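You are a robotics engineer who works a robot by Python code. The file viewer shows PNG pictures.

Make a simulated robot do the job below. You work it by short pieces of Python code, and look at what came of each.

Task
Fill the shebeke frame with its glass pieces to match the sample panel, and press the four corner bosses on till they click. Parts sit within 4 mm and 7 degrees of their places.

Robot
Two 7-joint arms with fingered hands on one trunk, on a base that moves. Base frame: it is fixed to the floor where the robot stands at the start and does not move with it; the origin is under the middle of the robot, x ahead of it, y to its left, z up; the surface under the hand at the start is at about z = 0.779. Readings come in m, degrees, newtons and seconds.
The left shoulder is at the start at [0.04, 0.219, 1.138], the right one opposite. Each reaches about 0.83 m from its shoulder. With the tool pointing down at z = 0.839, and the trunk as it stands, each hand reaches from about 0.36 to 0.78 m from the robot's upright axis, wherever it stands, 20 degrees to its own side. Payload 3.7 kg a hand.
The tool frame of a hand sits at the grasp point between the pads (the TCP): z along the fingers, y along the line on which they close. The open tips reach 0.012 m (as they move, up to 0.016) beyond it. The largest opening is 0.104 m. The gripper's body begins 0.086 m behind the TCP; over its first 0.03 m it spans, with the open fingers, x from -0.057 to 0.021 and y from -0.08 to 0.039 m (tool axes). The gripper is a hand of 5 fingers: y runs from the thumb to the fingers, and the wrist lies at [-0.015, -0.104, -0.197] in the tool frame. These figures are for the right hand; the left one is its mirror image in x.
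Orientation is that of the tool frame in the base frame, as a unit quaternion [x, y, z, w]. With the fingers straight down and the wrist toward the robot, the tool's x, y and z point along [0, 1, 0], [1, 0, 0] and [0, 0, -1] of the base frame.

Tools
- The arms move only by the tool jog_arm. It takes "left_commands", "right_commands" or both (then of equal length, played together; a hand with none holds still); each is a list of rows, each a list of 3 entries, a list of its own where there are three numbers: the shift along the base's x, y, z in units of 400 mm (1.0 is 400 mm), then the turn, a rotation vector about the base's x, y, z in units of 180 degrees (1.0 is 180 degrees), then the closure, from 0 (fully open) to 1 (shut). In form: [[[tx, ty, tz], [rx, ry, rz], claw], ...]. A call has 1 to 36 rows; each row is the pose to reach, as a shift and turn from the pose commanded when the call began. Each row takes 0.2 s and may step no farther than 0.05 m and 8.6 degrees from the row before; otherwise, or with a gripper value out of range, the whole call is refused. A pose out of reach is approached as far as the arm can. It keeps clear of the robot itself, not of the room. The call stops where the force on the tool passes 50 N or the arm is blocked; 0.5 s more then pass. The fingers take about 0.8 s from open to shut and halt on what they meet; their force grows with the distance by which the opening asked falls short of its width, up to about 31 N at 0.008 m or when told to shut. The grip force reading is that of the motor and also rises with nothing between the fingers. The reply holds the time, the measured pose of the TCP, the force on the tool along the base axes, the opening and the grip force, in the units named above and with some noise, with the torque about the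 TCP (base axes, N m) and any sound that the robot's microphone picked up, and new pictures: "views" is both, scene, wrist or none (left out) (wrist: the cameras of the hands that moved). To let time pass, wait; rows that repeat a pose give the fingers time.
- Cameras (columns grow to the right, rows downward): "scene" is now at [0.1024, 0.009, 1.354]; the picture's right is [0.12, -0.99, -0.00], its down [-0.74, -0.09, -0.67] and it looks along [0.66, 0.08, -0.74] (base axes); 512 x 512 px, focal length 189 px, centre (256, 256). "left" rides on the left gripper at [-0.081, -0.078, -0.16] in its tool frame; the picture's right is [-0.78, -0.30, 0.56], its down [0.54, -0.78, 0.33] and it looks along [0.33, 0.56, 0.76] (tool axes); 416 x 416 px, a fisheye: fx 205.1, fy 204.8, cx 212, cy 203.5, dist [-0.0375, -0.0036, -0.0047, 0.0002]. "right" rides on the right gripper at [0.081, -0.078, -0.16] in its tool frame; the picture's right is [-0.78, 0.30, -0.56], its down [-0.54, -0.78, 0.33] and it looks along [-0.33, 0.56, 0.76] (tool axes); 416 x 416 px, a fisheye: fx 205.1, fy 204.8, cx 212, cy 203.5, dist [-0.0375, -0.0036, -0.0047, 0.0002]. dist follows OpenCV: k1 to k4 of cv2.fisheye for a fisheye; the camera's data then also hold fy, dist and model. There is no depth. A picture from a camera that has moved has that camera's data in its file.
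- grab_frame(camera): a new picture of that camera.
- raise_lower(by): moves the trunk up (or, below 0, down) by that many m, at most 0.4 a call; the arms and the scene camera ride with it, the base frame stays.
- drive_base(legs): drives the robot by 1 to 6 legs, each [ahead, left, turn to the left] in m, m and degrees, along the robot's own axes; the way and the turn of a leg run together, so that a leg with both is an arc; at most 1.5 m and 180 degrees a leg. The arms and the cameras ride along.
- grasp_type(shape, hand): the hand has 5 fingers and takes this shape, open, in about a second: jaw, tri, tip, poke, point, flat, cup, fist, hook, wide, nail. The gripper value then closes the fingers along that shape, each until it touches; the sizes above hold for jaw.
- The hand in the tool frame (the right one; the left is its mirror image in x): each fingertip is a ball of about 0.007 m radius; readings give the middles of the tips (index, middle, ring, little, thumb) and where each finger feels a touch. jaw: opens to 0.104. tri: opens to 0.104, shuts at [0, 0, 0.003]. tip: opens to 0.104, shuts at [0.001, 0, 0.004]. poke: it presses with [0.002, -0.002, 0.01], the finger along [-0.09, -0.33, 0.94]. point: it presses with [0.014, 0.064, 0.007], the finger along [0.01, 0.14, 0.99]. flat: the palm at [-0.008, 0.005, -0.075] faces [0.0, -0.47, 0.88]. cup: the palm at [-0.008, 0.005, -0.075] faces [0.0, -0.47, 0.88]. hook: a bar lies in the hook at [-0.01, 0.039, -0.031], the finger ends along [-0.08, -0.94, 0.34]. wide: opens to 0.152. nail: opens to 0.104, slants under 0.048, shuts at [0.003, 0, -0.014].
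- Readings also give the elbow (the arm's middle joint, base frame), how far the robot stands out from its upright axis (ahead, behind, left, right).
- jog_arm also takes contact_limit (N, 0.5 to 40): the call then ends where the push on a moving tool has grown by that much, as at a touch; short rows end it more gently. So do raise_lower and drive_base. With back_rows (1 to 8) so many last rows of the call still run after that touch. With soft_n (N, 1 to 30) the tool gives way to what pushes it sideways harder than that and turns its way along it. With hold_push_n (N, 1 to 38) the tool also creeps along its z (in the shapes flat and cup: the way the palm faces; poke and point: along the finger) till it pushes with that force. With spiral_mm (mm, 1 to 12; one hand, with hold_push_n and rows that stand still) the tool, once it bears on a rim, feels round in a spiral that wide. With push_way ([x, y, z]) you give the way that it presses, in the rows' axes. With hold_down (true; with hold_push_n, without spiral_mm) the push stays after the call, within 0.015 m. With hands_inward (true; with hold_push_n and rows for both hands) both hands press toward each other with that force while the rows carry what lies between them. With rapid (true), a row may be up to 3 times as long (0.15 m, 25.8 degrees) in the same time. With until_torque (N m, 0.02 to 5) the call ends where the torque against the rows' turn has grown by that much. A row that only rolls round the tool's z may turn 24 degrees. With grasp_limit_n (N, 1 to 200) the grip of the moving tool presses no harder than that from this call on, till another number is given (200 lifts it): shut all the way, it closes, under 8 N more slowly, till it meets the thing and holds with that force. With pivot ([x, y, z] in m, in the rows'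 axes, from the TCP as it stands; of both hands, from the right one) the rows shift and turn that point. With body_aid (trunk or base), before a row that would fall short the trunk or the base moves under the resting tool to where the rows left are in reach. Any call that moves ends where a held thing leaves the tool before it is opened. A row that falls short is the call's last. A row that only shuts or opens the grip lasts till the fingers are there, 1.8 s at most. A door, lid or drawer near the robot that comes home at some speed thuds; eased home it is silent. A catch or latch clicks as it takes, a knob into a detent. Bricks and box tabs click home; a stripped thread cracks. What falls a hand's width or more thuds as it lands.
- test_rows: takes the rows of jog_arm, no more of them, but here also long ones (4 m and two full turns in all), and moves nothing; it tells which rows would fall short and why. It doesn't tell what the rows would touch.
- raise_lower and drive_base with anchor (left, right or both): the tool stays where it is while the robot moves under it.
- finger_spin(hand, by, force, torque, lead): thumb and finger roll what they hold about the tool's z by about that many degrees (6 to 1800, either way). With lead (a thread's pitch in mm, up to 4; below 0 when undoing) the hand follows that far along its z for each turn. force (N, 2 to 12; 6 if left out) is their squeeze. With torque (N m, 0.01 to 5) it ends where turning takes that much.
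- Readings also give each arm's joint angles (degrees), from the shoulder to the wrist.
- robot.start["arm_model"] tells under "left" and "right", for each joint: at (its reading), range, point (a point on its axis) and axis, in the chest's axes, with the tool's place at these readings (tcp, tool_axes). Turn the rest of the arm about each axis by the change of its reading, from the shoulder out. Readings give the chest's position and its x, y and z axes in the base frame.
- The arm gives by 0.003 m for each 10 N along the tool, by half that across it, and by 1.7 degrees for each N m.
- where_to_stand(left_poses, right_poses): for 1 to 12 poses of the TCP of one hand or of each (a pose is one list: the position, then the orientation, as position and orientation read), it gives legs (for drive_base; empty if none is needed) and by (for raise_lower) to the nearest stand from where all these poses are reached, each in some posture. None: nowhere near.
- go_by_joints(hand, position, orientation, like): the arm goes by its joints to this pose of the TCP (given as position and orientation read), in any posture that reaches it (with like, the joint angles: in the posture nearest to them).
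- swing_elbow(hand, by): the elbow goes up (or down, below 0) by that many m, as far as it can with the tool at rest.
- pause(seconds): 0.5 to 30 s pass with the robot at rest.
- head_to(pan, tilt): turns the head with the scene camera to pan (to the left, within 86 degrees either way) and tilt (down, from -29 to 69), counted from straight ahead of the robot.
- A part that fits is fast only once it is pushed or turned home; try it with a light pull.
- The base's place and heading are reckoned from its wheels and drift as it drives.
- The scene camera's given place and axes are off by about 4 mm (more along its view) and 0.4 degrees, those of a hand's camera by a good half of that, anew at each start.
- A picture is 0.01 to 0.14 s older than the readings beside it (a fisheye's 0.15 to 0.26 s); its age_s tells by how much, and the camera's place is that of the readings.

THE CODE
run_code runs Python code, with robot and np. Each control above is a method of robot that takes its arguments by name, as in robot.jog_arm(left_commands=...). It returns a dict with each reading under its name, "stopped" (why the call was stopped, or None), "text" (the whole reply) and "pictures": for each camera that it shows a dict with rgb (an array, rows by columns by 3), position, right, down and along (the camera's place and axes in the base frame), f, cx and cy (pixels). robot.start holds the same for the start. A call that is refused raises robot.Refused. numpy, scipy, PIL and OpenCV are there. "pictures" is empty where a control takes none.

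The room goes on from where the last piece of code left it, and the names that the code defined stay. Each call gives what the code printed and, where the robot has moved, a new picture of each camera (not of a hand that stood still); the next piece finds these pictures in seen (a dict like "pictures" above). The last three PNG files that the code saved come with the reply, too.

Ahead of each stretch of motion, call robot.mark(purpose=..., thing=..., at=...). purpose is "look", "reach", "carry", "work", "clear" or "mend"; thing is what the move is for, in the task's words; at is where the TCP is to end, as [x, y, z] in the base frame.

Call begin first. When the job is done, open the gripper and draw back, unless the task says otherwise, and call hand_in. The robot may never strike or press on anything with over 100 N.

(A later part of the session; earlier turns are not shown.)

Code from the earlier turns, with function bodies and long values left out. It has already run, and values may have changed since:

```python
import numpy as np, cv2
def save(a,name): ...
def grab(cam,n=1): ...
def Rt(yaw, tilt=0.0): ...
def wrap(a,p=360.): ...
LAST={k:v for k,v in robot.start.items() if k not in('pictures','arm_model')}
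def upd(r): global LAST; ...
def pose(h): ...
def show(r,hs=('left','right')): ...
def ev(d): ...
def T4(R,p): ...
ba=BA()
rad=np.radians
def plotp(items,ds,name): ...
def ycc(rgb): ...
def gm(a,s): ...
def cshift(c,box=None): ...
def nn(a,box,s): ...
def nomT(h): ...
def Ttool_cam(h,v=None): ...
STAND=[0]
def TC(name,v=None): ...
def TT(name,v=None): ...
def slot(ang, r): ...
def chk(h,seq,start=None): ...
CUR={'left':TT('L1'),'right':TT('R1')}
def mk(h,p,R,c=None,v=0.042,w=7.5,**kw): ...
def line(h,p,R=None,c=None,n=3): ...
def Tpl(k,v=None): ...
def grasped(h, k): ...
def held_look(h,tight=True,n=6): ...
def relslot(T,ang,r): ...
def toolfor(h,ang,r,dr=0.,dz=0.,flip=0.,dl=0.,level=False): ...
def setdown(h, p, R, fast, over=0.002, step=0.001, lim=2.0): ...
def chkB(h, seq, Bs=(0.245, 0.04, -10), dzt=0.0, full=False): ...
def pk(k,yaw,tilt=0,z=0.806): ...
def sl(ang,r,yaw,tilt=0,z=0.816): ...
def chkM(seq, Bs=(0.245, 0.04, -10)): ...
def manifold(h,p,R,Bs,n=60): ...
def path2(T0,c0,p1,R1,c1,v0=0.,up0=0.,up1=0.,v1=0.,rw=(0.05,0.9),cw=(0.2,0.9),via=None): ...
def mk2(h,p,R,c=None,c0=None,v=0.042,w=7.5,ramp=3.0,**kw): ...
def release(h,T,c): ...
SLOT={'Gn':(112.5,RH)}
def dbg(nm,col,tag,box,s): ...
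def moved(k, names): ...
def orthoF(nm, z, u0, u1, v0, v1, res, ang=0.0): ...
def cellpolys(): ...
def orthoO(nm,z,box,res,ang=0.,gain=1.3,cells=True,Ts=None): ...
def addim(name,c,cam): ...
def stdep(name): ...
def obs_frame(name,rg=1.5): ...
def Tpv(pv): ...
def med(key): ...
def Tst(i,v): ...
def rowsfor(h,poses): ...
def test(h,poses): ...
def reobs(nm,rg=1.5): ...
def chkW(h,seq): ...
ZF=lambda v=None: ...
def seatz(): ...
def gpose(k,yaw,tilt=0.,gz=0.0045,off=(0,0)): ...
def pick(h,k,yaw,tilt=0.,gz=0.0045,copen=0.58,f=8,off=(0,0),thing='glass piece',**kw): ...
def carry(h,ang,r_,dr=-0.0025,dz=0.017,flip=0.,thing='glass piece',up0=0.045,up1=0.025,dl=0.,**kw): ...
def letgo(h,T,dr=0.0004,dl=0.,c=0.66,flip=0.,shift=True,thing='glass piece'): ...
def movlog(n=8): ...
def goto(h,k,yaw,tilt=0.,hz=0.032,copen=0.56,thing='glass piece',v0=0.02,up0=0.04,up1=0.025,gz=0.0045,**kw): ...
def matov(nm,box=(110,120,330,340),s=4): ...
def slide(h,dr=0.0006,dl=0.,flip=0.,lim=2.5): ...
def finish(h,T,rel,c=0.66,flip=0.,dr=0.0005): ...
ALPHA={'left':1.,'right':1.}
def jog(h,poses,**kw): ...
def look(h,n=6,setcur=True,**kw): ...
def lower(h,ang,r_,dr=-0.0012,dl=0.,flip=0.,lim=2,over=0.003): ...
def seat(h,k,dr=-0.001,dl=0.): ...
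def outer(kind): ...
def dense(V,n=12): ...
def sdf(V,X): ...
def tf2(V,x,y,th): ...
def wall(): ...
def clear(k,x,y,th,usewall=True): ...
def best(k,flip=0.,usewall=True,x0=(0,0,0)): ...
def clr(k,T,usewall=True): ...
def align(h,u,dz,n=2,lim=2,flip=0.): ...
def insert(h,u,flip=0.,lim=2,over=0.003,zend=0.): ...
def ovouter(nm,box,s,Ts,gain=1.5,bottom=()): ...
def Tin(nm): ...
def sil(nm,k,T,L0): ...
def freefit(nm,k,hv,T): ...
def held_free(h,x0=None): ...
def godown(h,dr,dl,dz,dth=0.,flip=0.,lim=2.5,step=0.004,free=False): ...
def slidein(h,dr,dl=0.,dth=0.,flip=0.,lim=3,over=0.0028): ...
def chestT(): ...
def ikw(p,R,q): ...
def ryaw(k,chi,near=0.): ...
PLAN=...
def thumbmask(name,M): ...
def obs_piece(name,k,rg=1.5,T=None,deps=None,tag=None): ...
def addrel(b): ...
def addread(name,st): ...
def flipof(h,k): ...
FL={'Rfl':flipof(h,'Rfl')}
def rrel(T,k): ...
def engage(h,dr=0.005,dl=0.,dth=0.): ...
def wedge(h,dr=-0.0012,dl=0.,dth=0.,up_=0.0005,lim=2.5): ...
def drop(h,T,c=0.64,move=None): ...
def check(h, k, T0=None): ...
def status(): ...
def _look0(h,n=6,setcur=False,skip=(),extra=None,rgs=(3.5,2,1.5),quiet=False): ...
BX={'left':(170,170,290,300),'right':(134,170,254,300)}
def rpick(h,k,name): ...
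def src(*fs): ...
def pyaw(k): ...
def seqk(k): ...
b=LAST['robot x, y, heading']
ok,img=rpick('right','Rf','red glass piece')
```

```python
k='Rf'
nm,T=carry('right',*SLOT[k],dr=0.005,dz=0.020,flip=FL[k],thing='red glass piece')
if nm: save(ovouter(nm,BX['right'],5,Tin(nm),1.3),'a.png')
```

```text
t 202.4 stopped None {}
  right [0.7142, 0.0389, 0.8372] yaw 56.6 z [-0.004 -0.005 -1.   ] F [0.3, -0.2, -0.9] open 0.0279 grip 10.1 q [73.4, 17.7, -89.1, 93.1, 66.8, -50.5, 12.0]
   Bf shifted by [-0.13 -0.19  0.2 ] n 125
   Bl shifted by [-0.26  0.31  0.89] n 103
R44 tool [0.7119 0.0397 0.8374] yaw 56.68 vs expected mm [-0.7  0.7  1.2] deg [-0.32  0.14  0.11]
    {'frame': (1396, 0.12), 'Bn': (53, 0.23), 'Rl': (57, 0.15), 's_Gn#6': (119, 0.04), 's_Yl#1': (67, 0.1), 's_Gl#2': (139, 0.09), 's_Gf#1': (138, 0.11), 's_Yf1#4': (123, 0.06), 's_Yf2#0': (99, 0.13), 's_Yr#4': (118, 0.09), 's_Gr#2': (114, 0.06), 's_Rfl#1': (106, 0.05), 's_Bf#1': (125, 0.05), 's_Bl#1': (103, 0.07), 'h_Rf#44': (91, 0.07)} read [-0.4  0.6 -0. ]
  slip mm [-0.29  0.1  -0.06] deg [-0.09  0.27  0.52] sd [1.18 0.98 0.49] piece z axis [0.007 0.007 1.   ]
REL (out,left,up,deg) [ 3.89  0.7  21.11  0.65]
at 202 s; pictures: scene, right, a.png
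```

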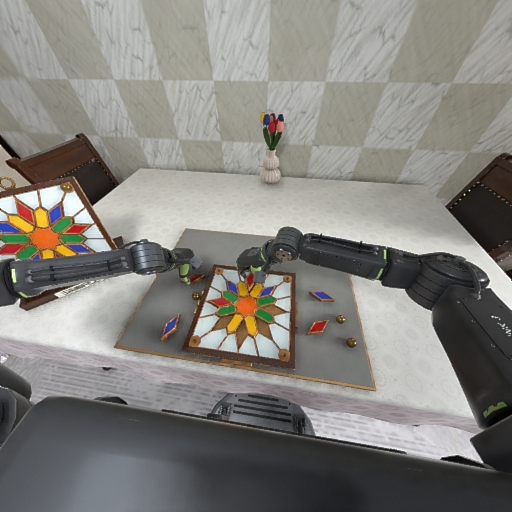

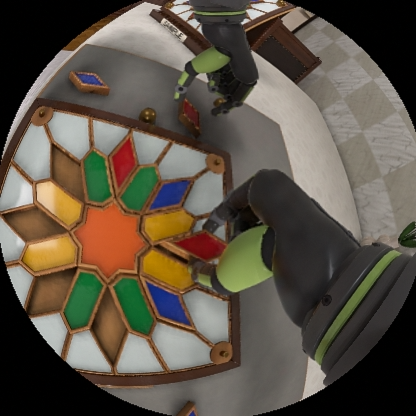

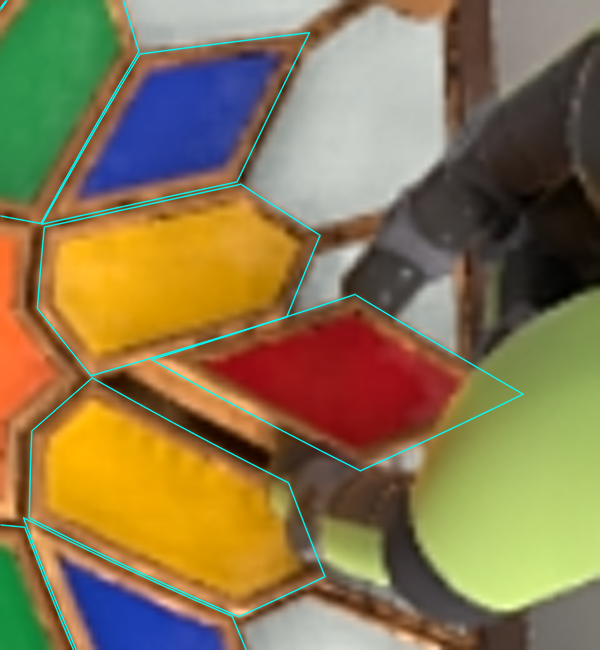

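```python
nm,T,rel=engage('right')
if 7<rel[2]<13.5 and abs(rel[1])<2.5:
    nm,T,rel=wedge('right')
save(ovouter(nm,BX['right'],5,Tin(nm),1.3),'a.png')
```

```text
t 204.3 stopped stopped in row 7 (right hand): the force on the tool changed by as much as  {}
  right [0.7156, 0.0399, 0.8292] yaw 55.9 z [ 0.006  0.    -1.   ] F [-0.2, -0.6, 0.3] open 0.0248 grip 10.4 q [73.4, 17.6, -90.6, 92.5, 65.6, -48.7, 13.4]
   Yl shifted by [ 0.42 -0.02 -0.94] n 71
R45 tool [0.7142 0.0394 0.8285] yaw 55.83 vs expected mm [1.4 0.6 3. ] deg [ 0.03 -0.27 -0.2 ]
    {'frame': (1326, 0.11), 'Bn': (51, 0.22), 'Rl': (60, 0.11), 's_Gn#6': (124, 0.07), 's_Yl#2': (71, 0.07), 's_Gl#2': (146, 0.09), 's_Gf#1': (144, 0.11), 's_Yf1#4': (116, 0.12), 's_Yf2#0': (103, 0.13), 's_Yr#4': (122, 0.11), 's_Gr#2': (118, 0.05), 's_Rfl#1': (109, 0.07), 's_Bf#1': (130, 0.04), 's_Bl#1': (107, 0.07), 'h_Rf#45': (92, 0.08)} read [-1.9  0.   0.9]
  slip mm [-0.17  0.68 -0.06] deg [-0.64  0.78 -0.98] sd [1.15 0.99 0.51] piece z axis [0.012 0.011 1.   ]
REL [ 6.4   1.45 12.16 -1.72] {'Yf1': 3.66, 'Yr': 0.4, 'wall': -4.64} tool over tops 12.3 [[0.0002, 0.0147, 0.0046], None, None, None, [0.001, -0.0185, 0.0041]]
t 205.9 stopped None {}
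  right [0.7096, 0.0388, 0.8292] yaw 57.4 z [ 0.001 -0.002 -1.   ] F [0.5, -0.1, -0.8] open 0.0252 grip 9.6 q [73.4, 18.2, -90.7, 93.9, 66.2, -48.8, 12.3]
   Gl shifted by [-0.31 -0.02  0.65] n 146
   Yf1 shifted by [-1.26 -0.42  0.6 ] n 109
   Bf shifted by [-0.25 -0.63  0.83] n 129
R46 tool [0.7074 0.0385 0.8287] yaw 57.35 vs expected mm [ 0.9 -1.  -0.3] deg [-0.1 -0.  -0.2]
    {'frame': (1381, 0.12), 'Bn': (53, 0.23), 'Rl': (58, 0.16), 's_Gn#6': (121, 0.06), 's_Yl#2': (98, 0.11), 's_Gl#3': (146, 0.05), 's_Gf#1': (145, 0.07), 's_Yf1#5': (109, 0.08), 's_Yf2#0': (106, 0.12), 's_Yr#4': (119, 0.1), 's_Gr#2': (116, 0.05), 's_Rfl#1': (105, 0.05), 's_Bf#2': (129, 0.05), 's_Bl#1': (105, 0.07), 'h_Rf#46': (96, 0.08)} read [-1.2 -0.3  0.7]
  slip mm [-0.36  0.97 -0.1 ] deg [-0.74  0.8   0.66] sd [1.14 0.96 0.48] piece z axis [0.013 0.016 1.   ]
REL [-0.26 -0.44 12.21  1.47] {'Yf1': -0.14, 'Yr': 0.51, 'wall': 0.2} tool over tops 12.6 [[0.0006, 0.0156, 0.0048], None, None, None, [-0.0003, -0.0179, 0.0031]]
at 206 s; pictures: scene, right, a.png
```

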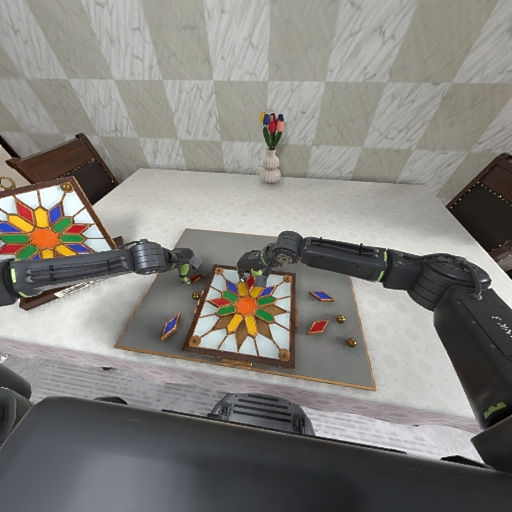

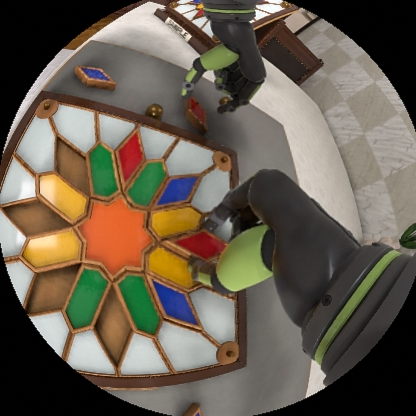

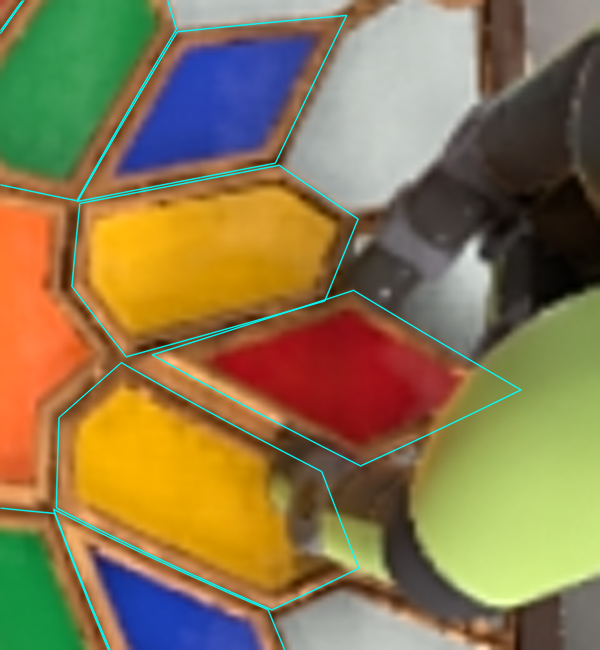

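```python
nm,Tf=drop('right',T)
save(ovouter(nm,BX['right'],5,Tin(nm),1.3),'a.png')
```

```text
t 207.2 stopped None {}
  right [0.7096, 0.0392, 0.8295] yaw 57.5 z [ 0.001 -0.002 -1.   ] F [-1.0, 0.9, -0.1] open 0.0365 grip 0.1 q [73.4, 18.2, -90.7, 93.9, 66.2, -48.8, 12.3]
{}
   Yr shifted by [-0.28  0.33  0.33] n 119
  free fit Rf [-0.15  0.43 -1.16 -0.2 ] z axis [-0.024  0.009  1.   ] sd z 2.2 n 102 0.07
R47 tool [0.7069 0.0394 0.8292] yaw 57.36 vs expected mm [-0.2  0.6  0.4] deg [ 0.02 -0.02 -0.06]
    {'frame': (1380, 0.12), 'Bn': (53, 0.23), 'Rl': (58, 0.2), 's_Gn#6': (121, 0.06), 's_Yl#2': (98, 0.15), 's_Gl#3': (144, 0.06), 's_Gf#1': (145, 0.06), 's_Yf1#5': (100, 0.07), 's_Yf2#0': (107, 0.11), 's_Yr#5': (119, 0.08), 's_Gr#2': (116, 0.04), 's_Rfl#1': (107, 0.05), 's_Bf#2': (129, 0.05), 's_Bl#1': (105, 0.07), 's_Rf#0': (103, 0.06)} read [-0.5 -0.2  0.5]
  seated fit [-0.7   0.19  0.    0.14] 103 0.06
at 207 s; pictures: scene, right, a.png
```

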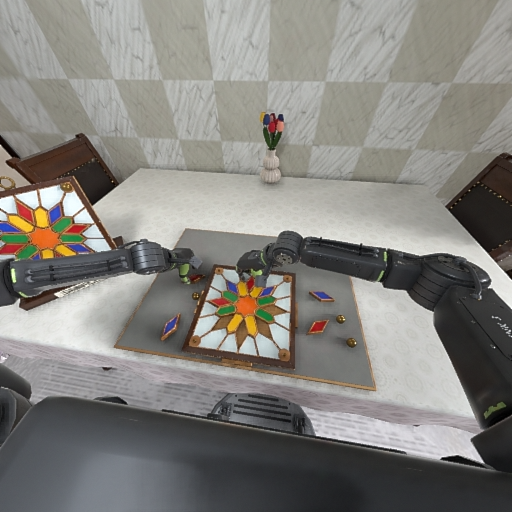

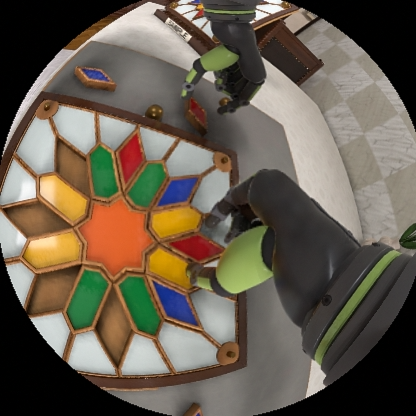

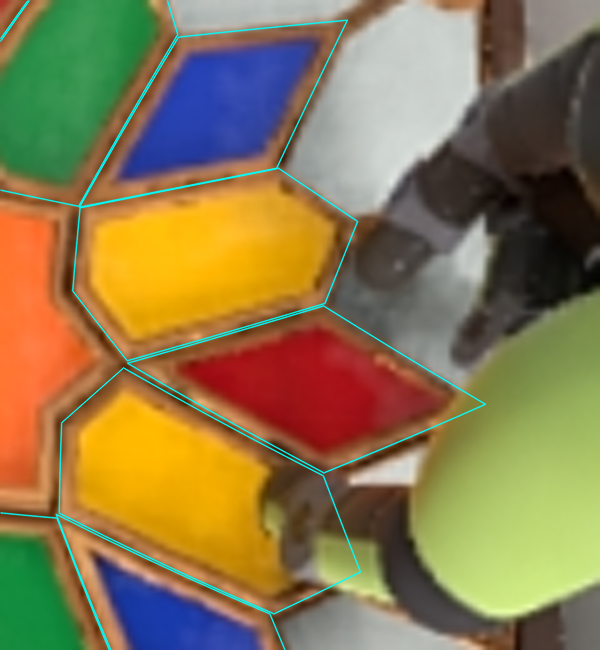

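```python
nm=goto('right','Br',ryaw('Br',PLAN['Br'][1]),0,hz=0.024,copen=0.54,gz=0.0031,thing='blue glass piece')
status()
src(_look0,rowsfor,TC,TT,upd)
print({k:v.round(4) for k,v in ba.v.items() if k.startswith('st_')})
```

```text
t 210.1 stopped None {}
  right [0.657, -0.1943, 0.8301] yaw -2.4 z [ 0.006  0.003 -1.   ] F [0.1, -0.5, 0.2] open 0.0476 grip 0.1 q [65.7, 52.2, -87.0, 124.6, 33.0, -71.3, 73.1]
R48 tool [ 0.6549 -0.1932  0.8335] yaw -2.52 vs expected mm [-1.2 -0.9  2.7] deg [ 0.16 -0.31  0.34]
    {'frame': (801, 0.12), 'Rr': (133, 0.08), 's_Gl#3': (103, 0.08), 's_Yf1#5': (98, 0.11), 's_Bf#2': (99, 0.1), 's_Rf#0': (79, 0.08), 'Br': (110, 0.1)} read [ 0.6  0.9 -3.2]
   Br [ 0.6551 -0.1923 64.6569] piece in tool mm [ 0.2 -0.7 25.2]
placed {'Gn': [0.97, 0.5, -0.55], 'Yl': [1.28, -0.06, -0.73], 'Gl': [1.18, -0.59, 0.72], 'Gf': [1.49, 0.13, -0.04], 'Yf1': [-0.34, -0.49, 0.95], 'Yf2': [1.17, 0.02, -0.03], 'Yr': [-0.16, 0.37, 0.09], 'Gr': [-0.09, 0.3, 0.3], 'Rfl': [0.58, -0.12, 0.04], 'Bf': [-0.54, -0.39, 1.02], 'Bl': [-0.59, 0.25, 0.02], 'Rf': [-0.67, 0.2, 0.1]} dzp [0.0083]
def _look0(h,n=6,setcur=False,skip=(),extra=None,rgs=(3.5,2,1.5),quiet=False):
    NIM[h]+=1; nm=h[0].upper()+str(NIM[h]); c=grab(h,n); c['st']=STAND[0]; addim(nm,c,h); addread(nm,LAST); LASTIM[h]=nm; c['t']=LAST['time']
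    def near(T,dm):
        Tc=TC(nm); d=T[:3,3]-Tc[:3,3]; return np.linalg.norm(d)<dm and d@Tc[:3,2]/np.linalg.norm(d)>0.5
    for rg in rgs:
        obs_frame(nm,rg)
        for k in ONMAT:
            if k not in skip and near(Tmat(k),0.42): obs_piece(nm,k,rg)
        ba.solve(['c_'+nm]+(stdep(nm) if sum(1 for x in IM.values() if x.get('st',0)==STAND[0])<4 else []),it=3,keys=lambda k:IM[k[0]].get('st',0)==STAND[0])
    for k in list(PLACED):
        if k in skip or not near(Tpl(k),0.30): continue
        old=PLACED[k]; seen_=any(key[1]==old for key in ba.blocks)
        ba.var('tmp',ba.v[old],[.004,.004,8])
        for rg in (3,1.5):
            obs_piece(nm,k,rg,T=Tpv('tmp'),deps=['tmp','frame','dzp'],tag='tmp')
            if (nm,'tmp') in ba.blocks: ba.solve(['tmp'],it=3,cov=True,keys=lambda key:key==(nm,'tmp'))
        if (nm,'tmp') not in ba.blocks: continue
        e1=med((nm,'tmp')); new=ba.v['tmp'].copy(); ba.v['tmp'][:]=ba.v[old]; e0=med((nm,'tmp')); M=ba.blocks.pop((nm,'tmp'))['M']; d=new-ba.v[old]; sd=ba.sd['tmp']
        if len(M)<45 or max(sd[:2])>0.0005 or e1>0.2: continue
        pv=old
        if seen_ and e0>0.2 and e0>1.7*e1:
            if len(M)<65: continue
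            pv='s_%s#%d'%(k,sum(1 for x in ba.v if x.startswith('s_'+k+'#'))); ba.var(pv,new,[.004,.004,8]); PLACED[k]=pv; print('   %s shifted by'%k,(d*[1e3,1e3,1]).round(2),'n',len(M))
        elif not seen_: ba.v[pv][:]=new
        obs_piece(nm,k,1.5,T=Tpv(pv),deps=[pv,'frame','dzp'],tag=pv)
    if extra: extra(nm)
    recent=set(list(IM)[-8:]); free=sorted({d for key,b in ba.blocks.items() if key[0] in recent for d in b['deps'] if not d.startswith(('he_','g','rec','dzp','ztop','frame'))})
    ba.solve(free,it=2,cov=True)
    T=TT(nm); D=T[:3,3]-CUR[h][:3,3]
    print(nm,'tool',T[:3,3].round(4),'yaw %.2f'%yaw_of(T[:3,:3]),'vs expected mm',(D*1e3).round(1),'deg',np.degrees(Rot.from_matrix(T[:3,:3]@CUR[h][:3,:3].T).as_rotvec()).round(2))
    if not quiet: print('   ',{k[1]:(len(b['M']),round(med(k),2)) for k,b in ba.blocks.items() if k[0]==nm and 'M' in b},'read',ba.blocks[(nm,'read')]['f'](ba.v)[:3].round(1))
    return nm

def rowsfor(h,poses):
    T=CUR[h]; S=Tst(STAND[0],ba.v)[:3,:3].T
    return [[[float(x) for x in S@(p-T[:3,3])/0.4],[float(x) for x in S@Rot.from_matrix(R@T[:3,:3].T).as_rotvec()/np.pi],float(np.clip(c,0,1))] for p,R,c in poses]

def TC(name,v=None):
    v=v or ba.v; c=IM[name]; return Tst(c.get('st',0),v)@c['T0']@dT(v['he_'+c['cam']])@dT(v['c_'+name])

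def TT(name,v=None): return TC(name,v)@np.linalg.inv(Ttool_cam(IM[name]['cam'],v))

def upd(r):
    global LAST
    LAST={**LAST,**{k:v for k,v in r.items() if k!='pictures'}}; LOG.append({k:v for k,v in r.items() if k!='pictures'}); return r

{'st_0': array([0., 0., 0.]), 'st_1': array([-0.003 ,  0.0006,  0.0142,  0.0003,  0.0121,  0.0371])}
at 210 s; pictures: scene, right
```

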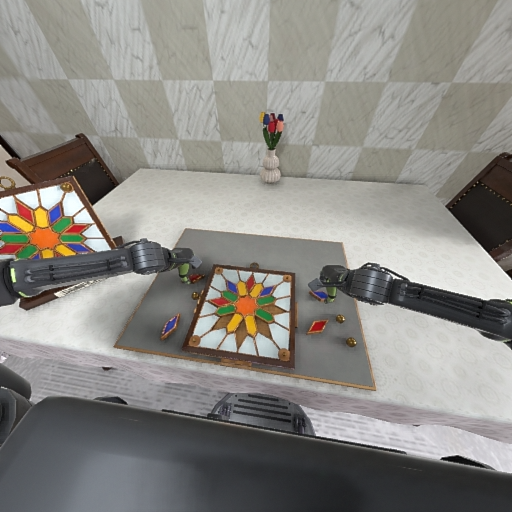

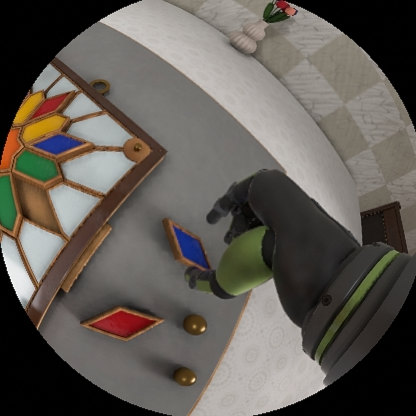

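```python
pl,_=pose('left'); pr,_=pose('right')
robot.mark(purpose='reach',thing='near glass pieces',at=[float(x) for x in pr])
r=upd(robot.drive_base(legs=[[-0.125,0,0]],anchor='both')); show(r,('left','right')); print(r['robot x, y, heading'],r['stopped'])
print((pose('left')[0]-pl).round(4),(pose('right')[0]-pr).round(4))
```

```text
t 213.5 stopped None {}
  left [0.7439, 0.2421, 0.8285] yaw -6.8 z [-0.003  0.    -1.   ] F [0.0, -0.1, 0.5] open 0.0464 grip 0.0 q [79.1, 52.9, -96.4, 90.9, 51.5, -50.4, 57.1]
  right [0.6555, -0.1901, 0.8293] yaw -2.6 z [ 0.002  0.004 -1.   ] F [0.7, -0.6, 0.1] open 0.0476 grip 0.1 q [70.5, 41.0, -84.8, 96.2, 43.5, -60.9, 58.1]
[0.1216, 0.0582, -9.5] None
[-0.0065  0.0028  0.0006] [-0.0015  0.0042 -0.0008]
at 213 s; pictures: scene, right, left
```

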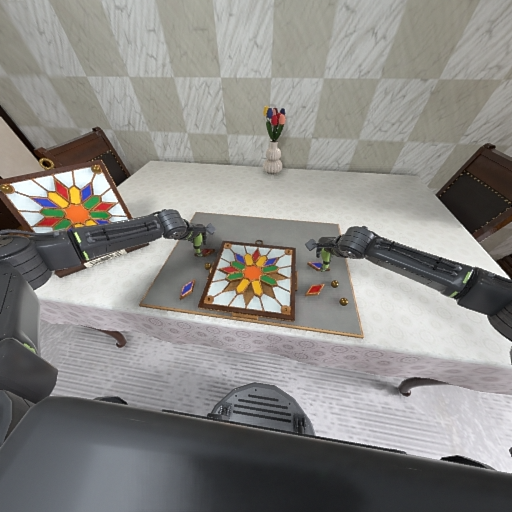

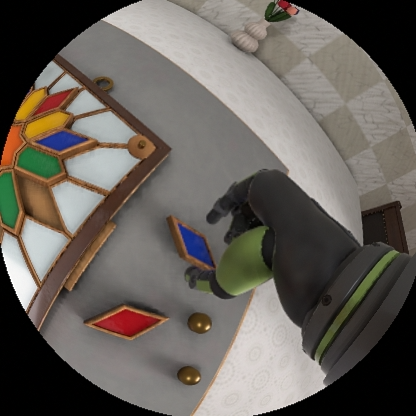

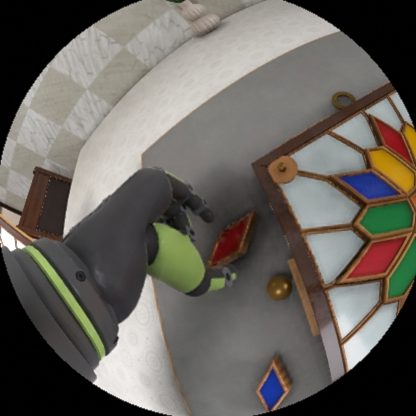

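```python
import time; time.sleep(1.0)
STAND[0]=2; ba.var('st_2',ba.v['st_1'].copy(),[.01,.01,1.,.01,.5,.5])
for h in ('left','right'):
    _=grab(h,1); p,R=pose(h); CUR[h]=Tst(2,ba.v)@T4(R,p); ALPHA[h]=1.; look(h,rgs=(7,5,3,2,1.5))
print(ba.v['st_2'].round(4))
for h in ('left','right'):
    ALPHA[h]=0.6; look(h)
print(ba.v['st_2'].round(4))
```

```text
L48 tool [0.7427 0.2438 0.8274] yaw -6.81 vs expected mm [ 1.9  1.1 -1.3] deg [-0.06  0.19 -0.02]
    {'frame': (935, 0.1), 'Bn': (71, 0.09), 'Rl': (117, 0.12), 's_Yr#5': (100, 0.09), 's_Gr#2': (109, 0.06), 's_Rfl#1': (146, 0.06), 's_Rf#0': (103, 0.07)} read [1.3 0.2 0.8]
R49 tool [ 0.6517 -0.1905  0.8295] yaw -2.58 vs expected mm [-1.6 -1.   0.2] deg [-0.16 -0.08  0.1 ]
    {'frame': (809, 0.1), 'Br': (113, 0.1), 'Rr': (135, 0.07), 's_Gl#3': (106, 0.07), 's_Yf1#5': (99, 0.12), 's_Bf#2': (102, 0.08), 's_Rf#0': (82, 0.09)} read [-0.8 -0.9  0.2]
[-0.0025  0.0004 -0.1034  0.0003 -0.0586  0.0402]
L49 tool [0.7427 0.2438 0.8275] yaw -6.81 vs expected mm [-0.  0.  0.] deg [-0.   -0.01  0.  ]
    {'frame': (930, 0.1), 'Bn': (71, 0.09), 'Rl': (117, 0.12), 's_Yr#5': (100, 0.06), 's_Gr#2': (109, 0.05), 's_Rfl#1': (146, 0.05), 's_Rf#0': (103, 0.07)} read [1.6 0.5 0.9]
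R50 tool [ 0.6517 -0.1905  0.8295] yaw -2.58 vs expected mm [-0. -0. -0.] deg [ 0.01  0.01 -0.  ]
    {'frame': (811, 0.1), 'Br': (113, 0.09), 'Rr': (135, 0.07), 's_Gl#3': (106, 0.07), 's_Yf1#5': (99, 0.12), 's_Bf#2': (102, 0.08), 's_Rf#0': (82, 0.09)} read [-0.8 -0.9  0.2]
[-0.0025  0.0004 -0.1035  0.0003 -0.0572  0.0458]
at 213 s; pictures: none, as the robot has not moved
```

```python
k='Br'
ok,img=rpick('right',k,'blue glass piece'); print(ok); save(img,'b.png')
if ok:
    nm,T=carry('right',*SLOT[k],dr=0.005,dz=0.020,flip=FL[k],thing='blue glass piece')
    if nm: save(ovouter(nm,BX['right'],5,Tin(nm),1.3),'a.png')
```

```text
R51 tool [ 0.6517 -0.1905  0.8295] yaw -2.58 vs expected mm [-0. -0.  0.] deg [ 0. -0. -0.]
    {'frame': (812, 0.11), 'Br': (113, 0.09), 'Rr': (135, 0.06), 's_Gl#3': (106, 0.07), 's_Yf1#5': (99, 0.11), 's_Bf#2': (102, 0.07), 's_Rf#0': (82, 0.08)} read [-0.8 -0.8  0.2]
t 216.2 stopped None {}
  right [0.6584, -0.1928, 0.8074] yaw -2.6 z [ 0.001  0.001 -1.   ] F [0.5, -0.4, -0.3] open 0.0283 grip 10.1 q [68.2, 39.9, -85.2, 93.3, 41.7, -58.4, 58.0]
  touch [[0.0009, 0.0168, 0.0033], None, None, None, [-0.0007, -0.0153, 0.0036]]
   Yf1 shifted by [ 0.31  0.18 -0.22] n 86
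R52 tool [ 0.6561 -0.1929  0.807 ] yaw -2.59 vs expected mm [-0.  -0.6  0.2] deg [0.06 0.02 0.21]
    {'frame': (774, 0.1), 'Rr': (152, 0.06), 's_Gl#3': (95, 0.07), 's_Yf1#6': (86, 0.05), 's_Bf#2': (109, 0.06), 's_Rf#0': (76, 0.1), 'q_Br#0': (90, 0.08)} read [-0.3  0.6  0.8]
  moved by pinch [1.69 0.42 2.09] in tool mm [1.1 0.7 0.6] sd [0.17 0.2  0.43]
True
t 218.9 stopped None {}
  right [0.5555, 0.0043, 0.838] yaw -35.0 z [ 0.004 -0.003 -1.   ] F [0.4, 0.5, -0.7] open 0.0279 grip 9.5 q [74.9, 7.6, -95.7, 102.9, 41.5, -105.3, 118.8]
   Bf shifted by [-0.15  0.45 -0.62] n 76
R53 tool [0.5536 0.0043 0.8394] yaw -35.13 vs expected mm [-1.3  0.3  2.6] deg [-0.04  0.07 -0.06]
    {'frame': (1487, 0.12), 's_Gn#6': (126, 0.08), 's_Yl#2': (136, 0.11), 's_Gl#3': (89, 0.08), 's_Gf#1': (59, 0.09), 's_Yf1#6': (82, 0.07), 's_Yf2#0': (130, 0.1), 's_Yr#5': (91, 0.1), 's_Gr#2': (106, 0.14), 's_Rfl#1': (109, 0.08), 's_Bf#3': (76, 0.08), 's_Bl#1': (87, 0.14), 's_Rf#0': (77, 0.14), 'h_Br#53': (92, 0.07)} read [-0.   0.7 -0.9]
  slip mm [ 0.46 -0.13  0.04] deg [-0.22  0.15 -0.68] sd [0.83 1.1  0.93] piece z axis [0.001 0.006 1.   ]
REL (out,left,up,deg) [  5.42  -0.85  22.63 179.22]
at 219 s; pictures: scene, right, b.png, a.png
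```

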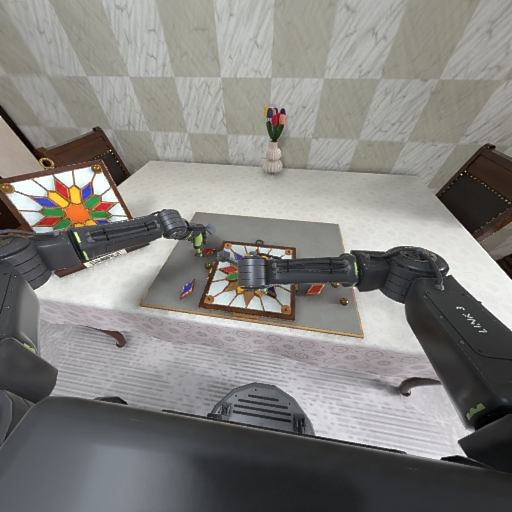

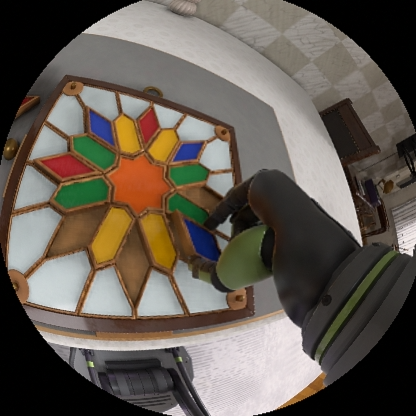

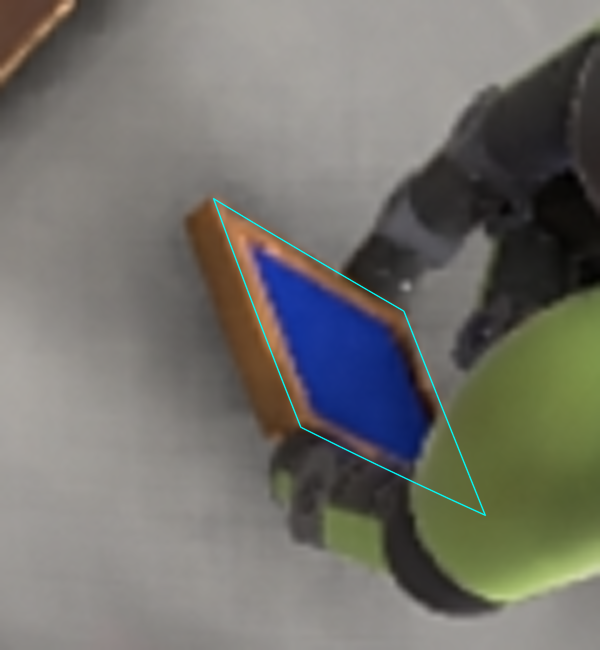

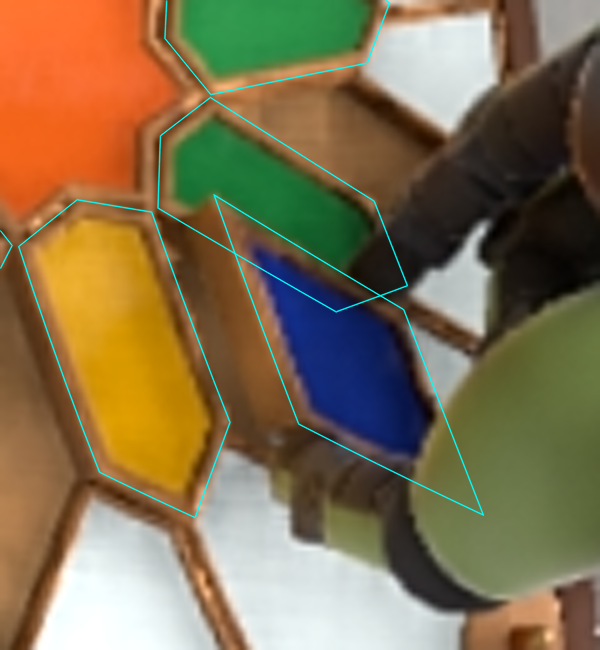

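```python
nm,T,rel=engage('right')
if 7<rel[2]<13.5 and abs(rel[1])<2.5:
    nm,T,rel=wedge('right')
save(ovouter(nm,BX['right'],5,Tin(nm),1.3),'a.png')
```

```text
t 220.7 stopped stopped in row 6 (right hand): the force on the tool changed by as much as  {}
  right [0.5569, 0.0049, 0.8279] yaw -34.5 z [ 0.004 -0.003 -1.   ] F [0.3, 1.0, 0.7] open 0.0272 grip 9.8 q [74.1, 7.7, -96.5, 102.3, 40.4, -104.2, 118.5]
   Gr shifted by [ 0.28 -0.09 -0.13] n 111
   Rfl shifted by [0.23 0.06 0.04] n 111
R54 tool [0.5544 0.0042 0.8287] yaw -34.58 vs expected mm [-0.1  0.4  1.1] deg [-0.04  0.04 -0.23]
    {'frame': (1445, 0.12), 's_Gn#6': (132, 0.08), 's_Yl#2': (144, 0.09), 's_Gl#3': (93, 0.12), 's_Gf#1': (86, 0.16), 's_Yf1#6': (84, 0.07), 's_Yf2#0': (135, 0.11), 's_Yr#5': (91, 0.08), 's_Gr#3': (111, 0.05), 's_Rfl#2': (111, 0.06), 's_Bf#3': (77, 0.06), 's_Bl#1': (89, 0.17), 's_Rf#0': (78, 0.1), 'h_Br#54': (92, 0.06)} read [-0.9  0.6 -0.3]
  slip mm [ 0.58 -0.02 -0.01] deg [-0.09 -0.24 -1.58] sd [0.82 1.09 0.92] piece z axis [-0.003  0.001  1.   ]
REL [ 4.71 -0.49 11.96 -1.2 ] {'Gf': 2.09, 'Yf2': 1.76, 'wall': -3.25} tool over tops 12.5 [[0.0011, 0.0162, 0.0056], None, None, None, [0.0008, -0.0148, 0.0035]]
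t 221.9 stopped None {}
  right [0.561, 0.0078, 0.8299] yaw -33.5 z [ 0.001 -0.002 -1.   ] F [0.0, -0.5, -0.2] open 0.0272 grip 10.2 q [74.4, 7.3, -96.3, 101.4, 40.5, -103.4, 117.1]
R55 tool [0.5583 0.0064 0.8303] yaw -33.61 vs expected mm [-1.2 -0.7  1.1] deg [-0.09  0.09 -0.23]
    {'frame': (1476, 0.12), 's_Gn#6': (133, 0.06), 's_Yl#2': (144, 0.07), 's_Gl#3': (92, 0.14), 's_Gf#1': (48, 0.06), 's_Yf1#6': (84, 0.06), 's_Yf2#0': (134, 0.16), 's_Yr#5': (92, 0.08), 's_Gr#3': (111, 0.05), 's_Rfl#2': (114, 0.06), 's_Bf#3': (77, 0.11), 's_Bl#1': (90, 0.12), 's_Rf#0': (78, 0.09), 'h_Br#55': (93, 0.06)} read [-1.6  0.8  0.1]
  slip mm [ 0.58 -0.05  0.01] deg [-0.36  0.01 -1.67] sd [0.82 1.1  0.92] piece z axis [-0.001  0.009  1.   ]
REL [ 0.22 -0.07 13.57 -0.4 ] {'Gf': 0.52, 'Yf2': 0.45, 'wall': 0.25} tool over tops 13.8 [[0.0014, 0.0168, 0.0038], None, None, None, [0.0005, -0.014, 0.0029]]
at 222 s; pictures: scene, right, a.png
```

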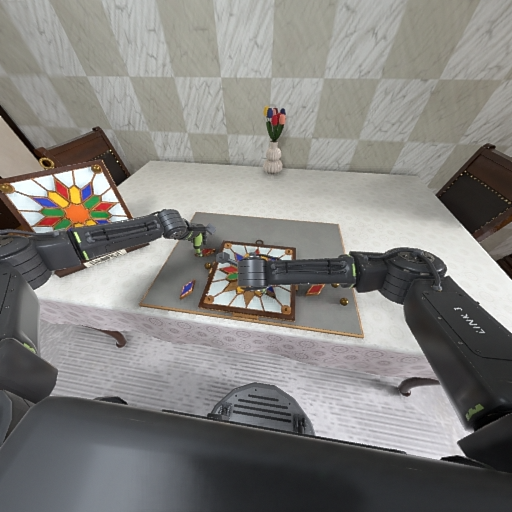

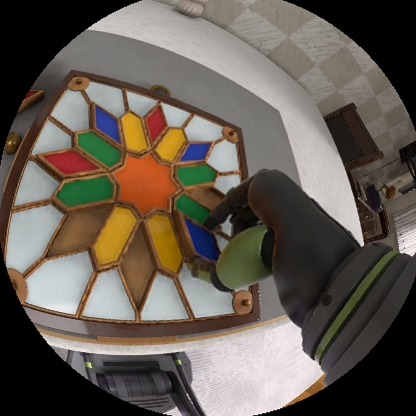

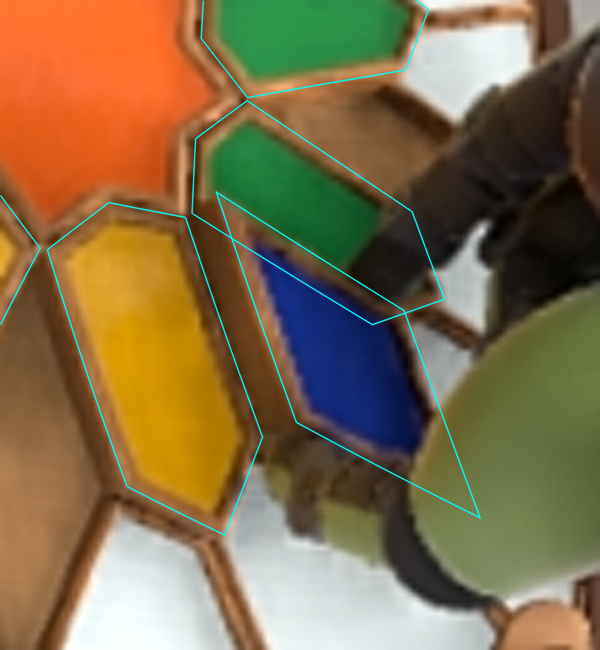

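```python
sp,sa=slot(*SLOT['Br'])
nm,Tf=drop('right',T,move=np.r_[-0.0003*ev(sa),-0.0013])
save(ovouter(nm,BX['right'],5,Tin(nm),1.3),'a.png')
```

```text
t 223.0 stopped None {}
  right [0.5613, 0.0082, 0.8298] yaw -33.5 z [ 0.001 -0.002 -1.   ] F [0.0, 0.0, -0.1] open 0.0363 grip 0.2 q [74.3, 7.1, -96.4, 101.2, 40.2, -103.2, 117.1]
{}
   Gf shifted by [ 0.25  0.09 -0.56] n 88
   Yf2 shifted by [0.16 0.29 0.1 ] n 134
  free fit Br [-0.13 -0.16  0.57  0.43] z axis [-0.021  0.009  1.   ] sd z 2.3 n 87 0.06
R56 tool [0.559  0.008  0.8289] yaw -33.57 vs expected mm [0.1 1.3 0.2] deg [ 0.02 -0.   -0.03]
    {'frame': (1488, 0.12), 's_Gn#6': (133, 0.06), 's_Yl#2': (144, 0.11), 's_Gl#3': (92, 0.11), 's_Gf#2': (88, 0.12), 's_Yf1#6': (84, 0.06), 's_Yf2#1': (134, 0.1), 's_Yr#5': (94, 0.08), 's_Gr#3': (110, 0.05), 's_Rfl#2': (114, 0.07), 's_Bf#3': (74, 0.12), 's_Bl#1': (91, 0.13), 's_Rf#0': (78, 0.12), 's_Br#0': (86, 0.07)} read [-0.4  0.4  1.4]
  seated fit [-0.06  0.18  0.    0.13] 86 0.07
at 223 s; pictures: scene, right, a.png
```

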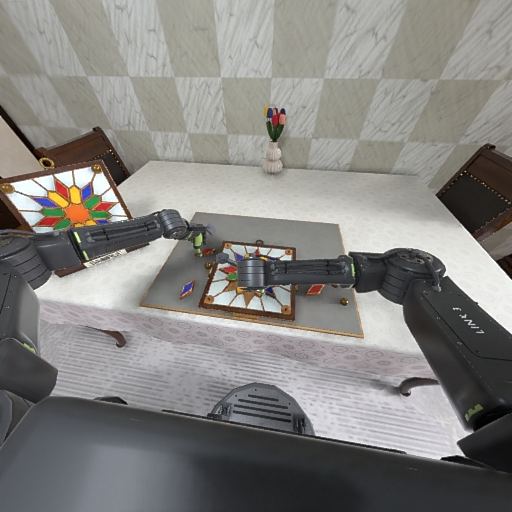

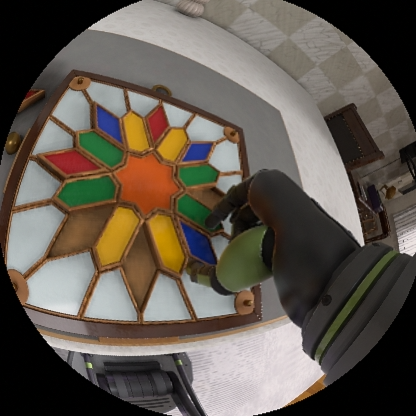

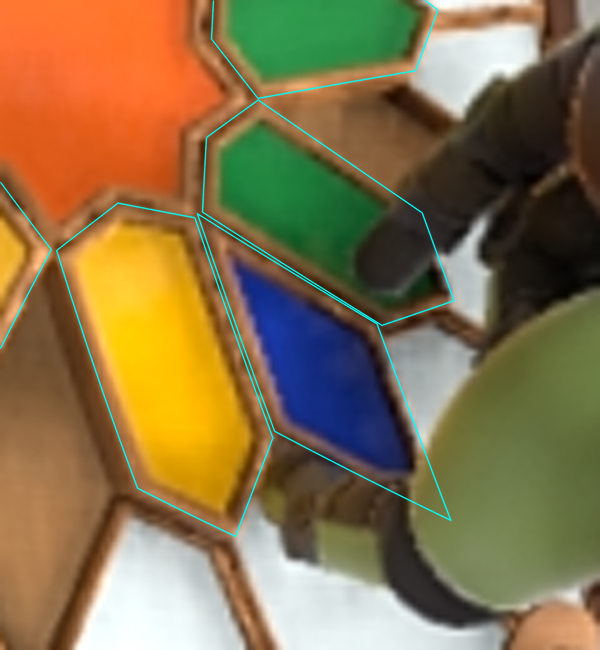

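```python
k='Rr'
nm=goto('right',k,ryaw(k,PLAN[k][1]),0,hz=0.022,copen=0.54,gz=0.0031,thing='red glass piece')
if nm:
    ok,img=rpick('right',k,'red glass piece'); print(ok); save(img,'b.png')
```

```text
t 225.5 stopped None {}
  right [0.5614, -0.1529, 0.8275] yaw 4.8 z [ 0.004  0.002 -1.   ] F [0.8, -0.3, 0.8] open 0.0469 grip 0.0 q [77.9, 47.7, -99.8, 117.7, 37.5, -60.9, 71.6]
   Br shifted by [-0.63 -0.04 -0.37] n 112
R57 tool [ 0.5593 -0.1538  0.8285] yaw 4.72 vs expected mm [ 2.6 -1.2 -0.3] deg [-0.01 -0.18  0.41]
    {'frame': (1060, 0.11), 's_Gn#6': (49, 0.14), 's_Yl#2': (71, 0.12), 's_Gl#3': (91, 0.08), 's_Gf#2': (98, 0.08), 's_Yf1#6': (77, 0.09), 's_Yf2#1': (103, 0.05), 's_Bf#3': (74, 0.12), 's_Br#1': (112, 0.05), 'Rr': (110, 0.09)} read [-1.3  0.5 -0.5]
   Rr [  0.5557  -0.1527 -63.1819] piece in tool mm [ 0.4 -1.8 22.3]
R58 tool [ 0.5593 -0.1538  0.8285] yaw 4.72 vs expected mm [ 1.8 -0.8 -0.2] deg [-0.   -0.09  0.21]
    {'frame': (1061, 0.11), 'Rr': (110, 0.09), 's_Yl#2': (71, 0.11), 's_Gl#3': (91, 0.07), 's_Gf#2': (98, 0.07), 's_Yf1#6': (77, 0.09), 's_Yf2#1': (103, 0.04), 's_Bf#3': (74, 0.13), 's_Br#1': (112, 0.06)} read [-1.3  0.5 -0.5]
t 227.6 stopped None {}
  right [0.5584, -0.1508, 0.8064] yaw 4.1 z [-0.006  0.003 -1.   ] F [0.0, 0.2, -0.5] open 0.0288 grip 9.7 q [75.1, 46.7, -100.3, 116.3, 34.8, -60.5, 73.2]
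  touch [[0.0002, 0.016, 0.0036], None, None, None, [-0.0008, -0.0148, 0.003]]
R59 tool [ 0.5564 -0.1511  0.8073] yaw 4.09 vs expected mm [-0.3  1.5  0.5] deg [ 0.1   0.38 -0.23]
    {'frame': (1064, 0.1), 's_Yl#2': (61, 0.14), 's_Gl#3': (96, 0.08), 's_Gf#2': (103, 0.07), 's_Yf1#6': (79, 0.12), 's_Yf2#1': (110, 0.08), 's_Yr#5': (58, 0.17), 's_Gr#3': (49, 0.16), 's_Bf#3': (77, 0.15), 's_Rf#0': (55, 0.08), 's_Br#1': (119, 0.05), 'q_Rr#0': (90, 0.14)} read [-0.7  0.7 -0.3]
  moved by pinch [ 0.79 -0.39 -1.04] in tool mm [-2.  -0.   0.9] sd [0.13 0.2  0.32]
True
at 228 s; pictures: scene, right, b.png
```

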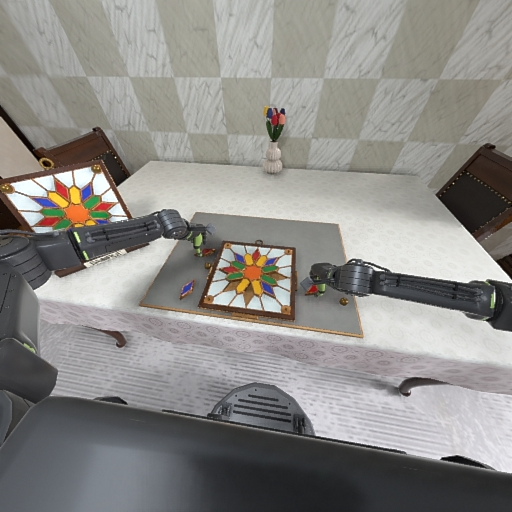

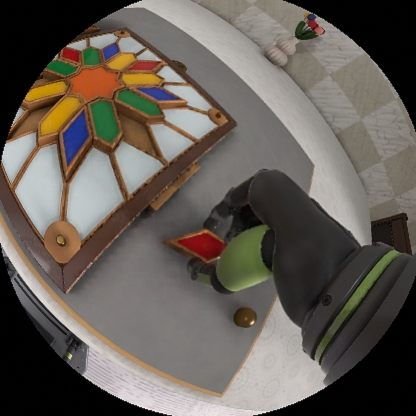

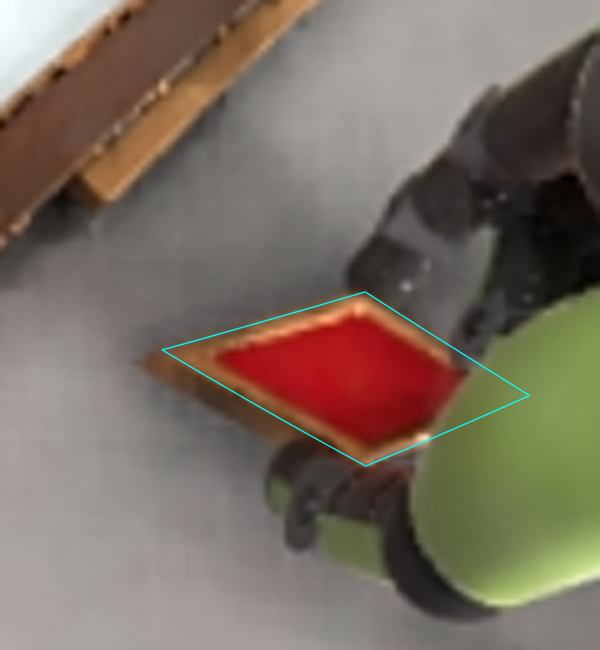

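```python
k='Rr'
nm,T=carry('right',*SLOT[k],dr=0.005,dz=0.020,flip=FL[k],thing='red glass piece')
if nm: save(ovouter(nm,BX['right'],5,Tin(nm),1.3),'a.png')
```

```text
t 230.1 stopped None {}
  right [0.6161, -0.0285, 0.8369] yaw -32.1 z [ 0.002  0.001 -1.   ] F [-0.4, -0.1, -0.2] open 0.0273 grip 9.9 q [77.2, 12.0, -95.1, 95.3, 41.2, -94.8, 107.7]
R60 tool [ 0.6127 -0.0296  0.8392] yaw -32.11 vs expected mm [0.3 0.3 2.1] deg [-0.13 -0.27  0.27]
    {'frame': (1423, 0.12), 's_Gn#6': (131, 0.07), 's_Yl#2': (110, 0.07), 's_Gl#3': (113, 0.16), 's_Gf#2': (124, 0.05), 's_Yf1#6': (112, 0.06), 's_Yf2#1': (137, 0.07), 's_Yr#5': (117, 0.11), 's_Gr#3': (124, 0.09), 's_Rfl#2': (117, 0.08), 's_Bf#3': (102, 0.11), 's_Bl#1': (109, 0.11), 's_Rf#0': (106, 0.09), 's_Br#1': (127, 0.07), 'h_Rr#60': (90, 0.09)} read [-1.7 -0.  -1.8]
  slip mm [ 0.65  0.82 -0.01] deg [-0.98  0.23  0.19] sd [1.14 1.02 0.54] piece z axis [ 0.01  -0.003  1.   ]
REL (out,left,up,deg) [ 5.3   1.11 22.07  0.48]
at 230 s; pictures: scene, right, a.png
```

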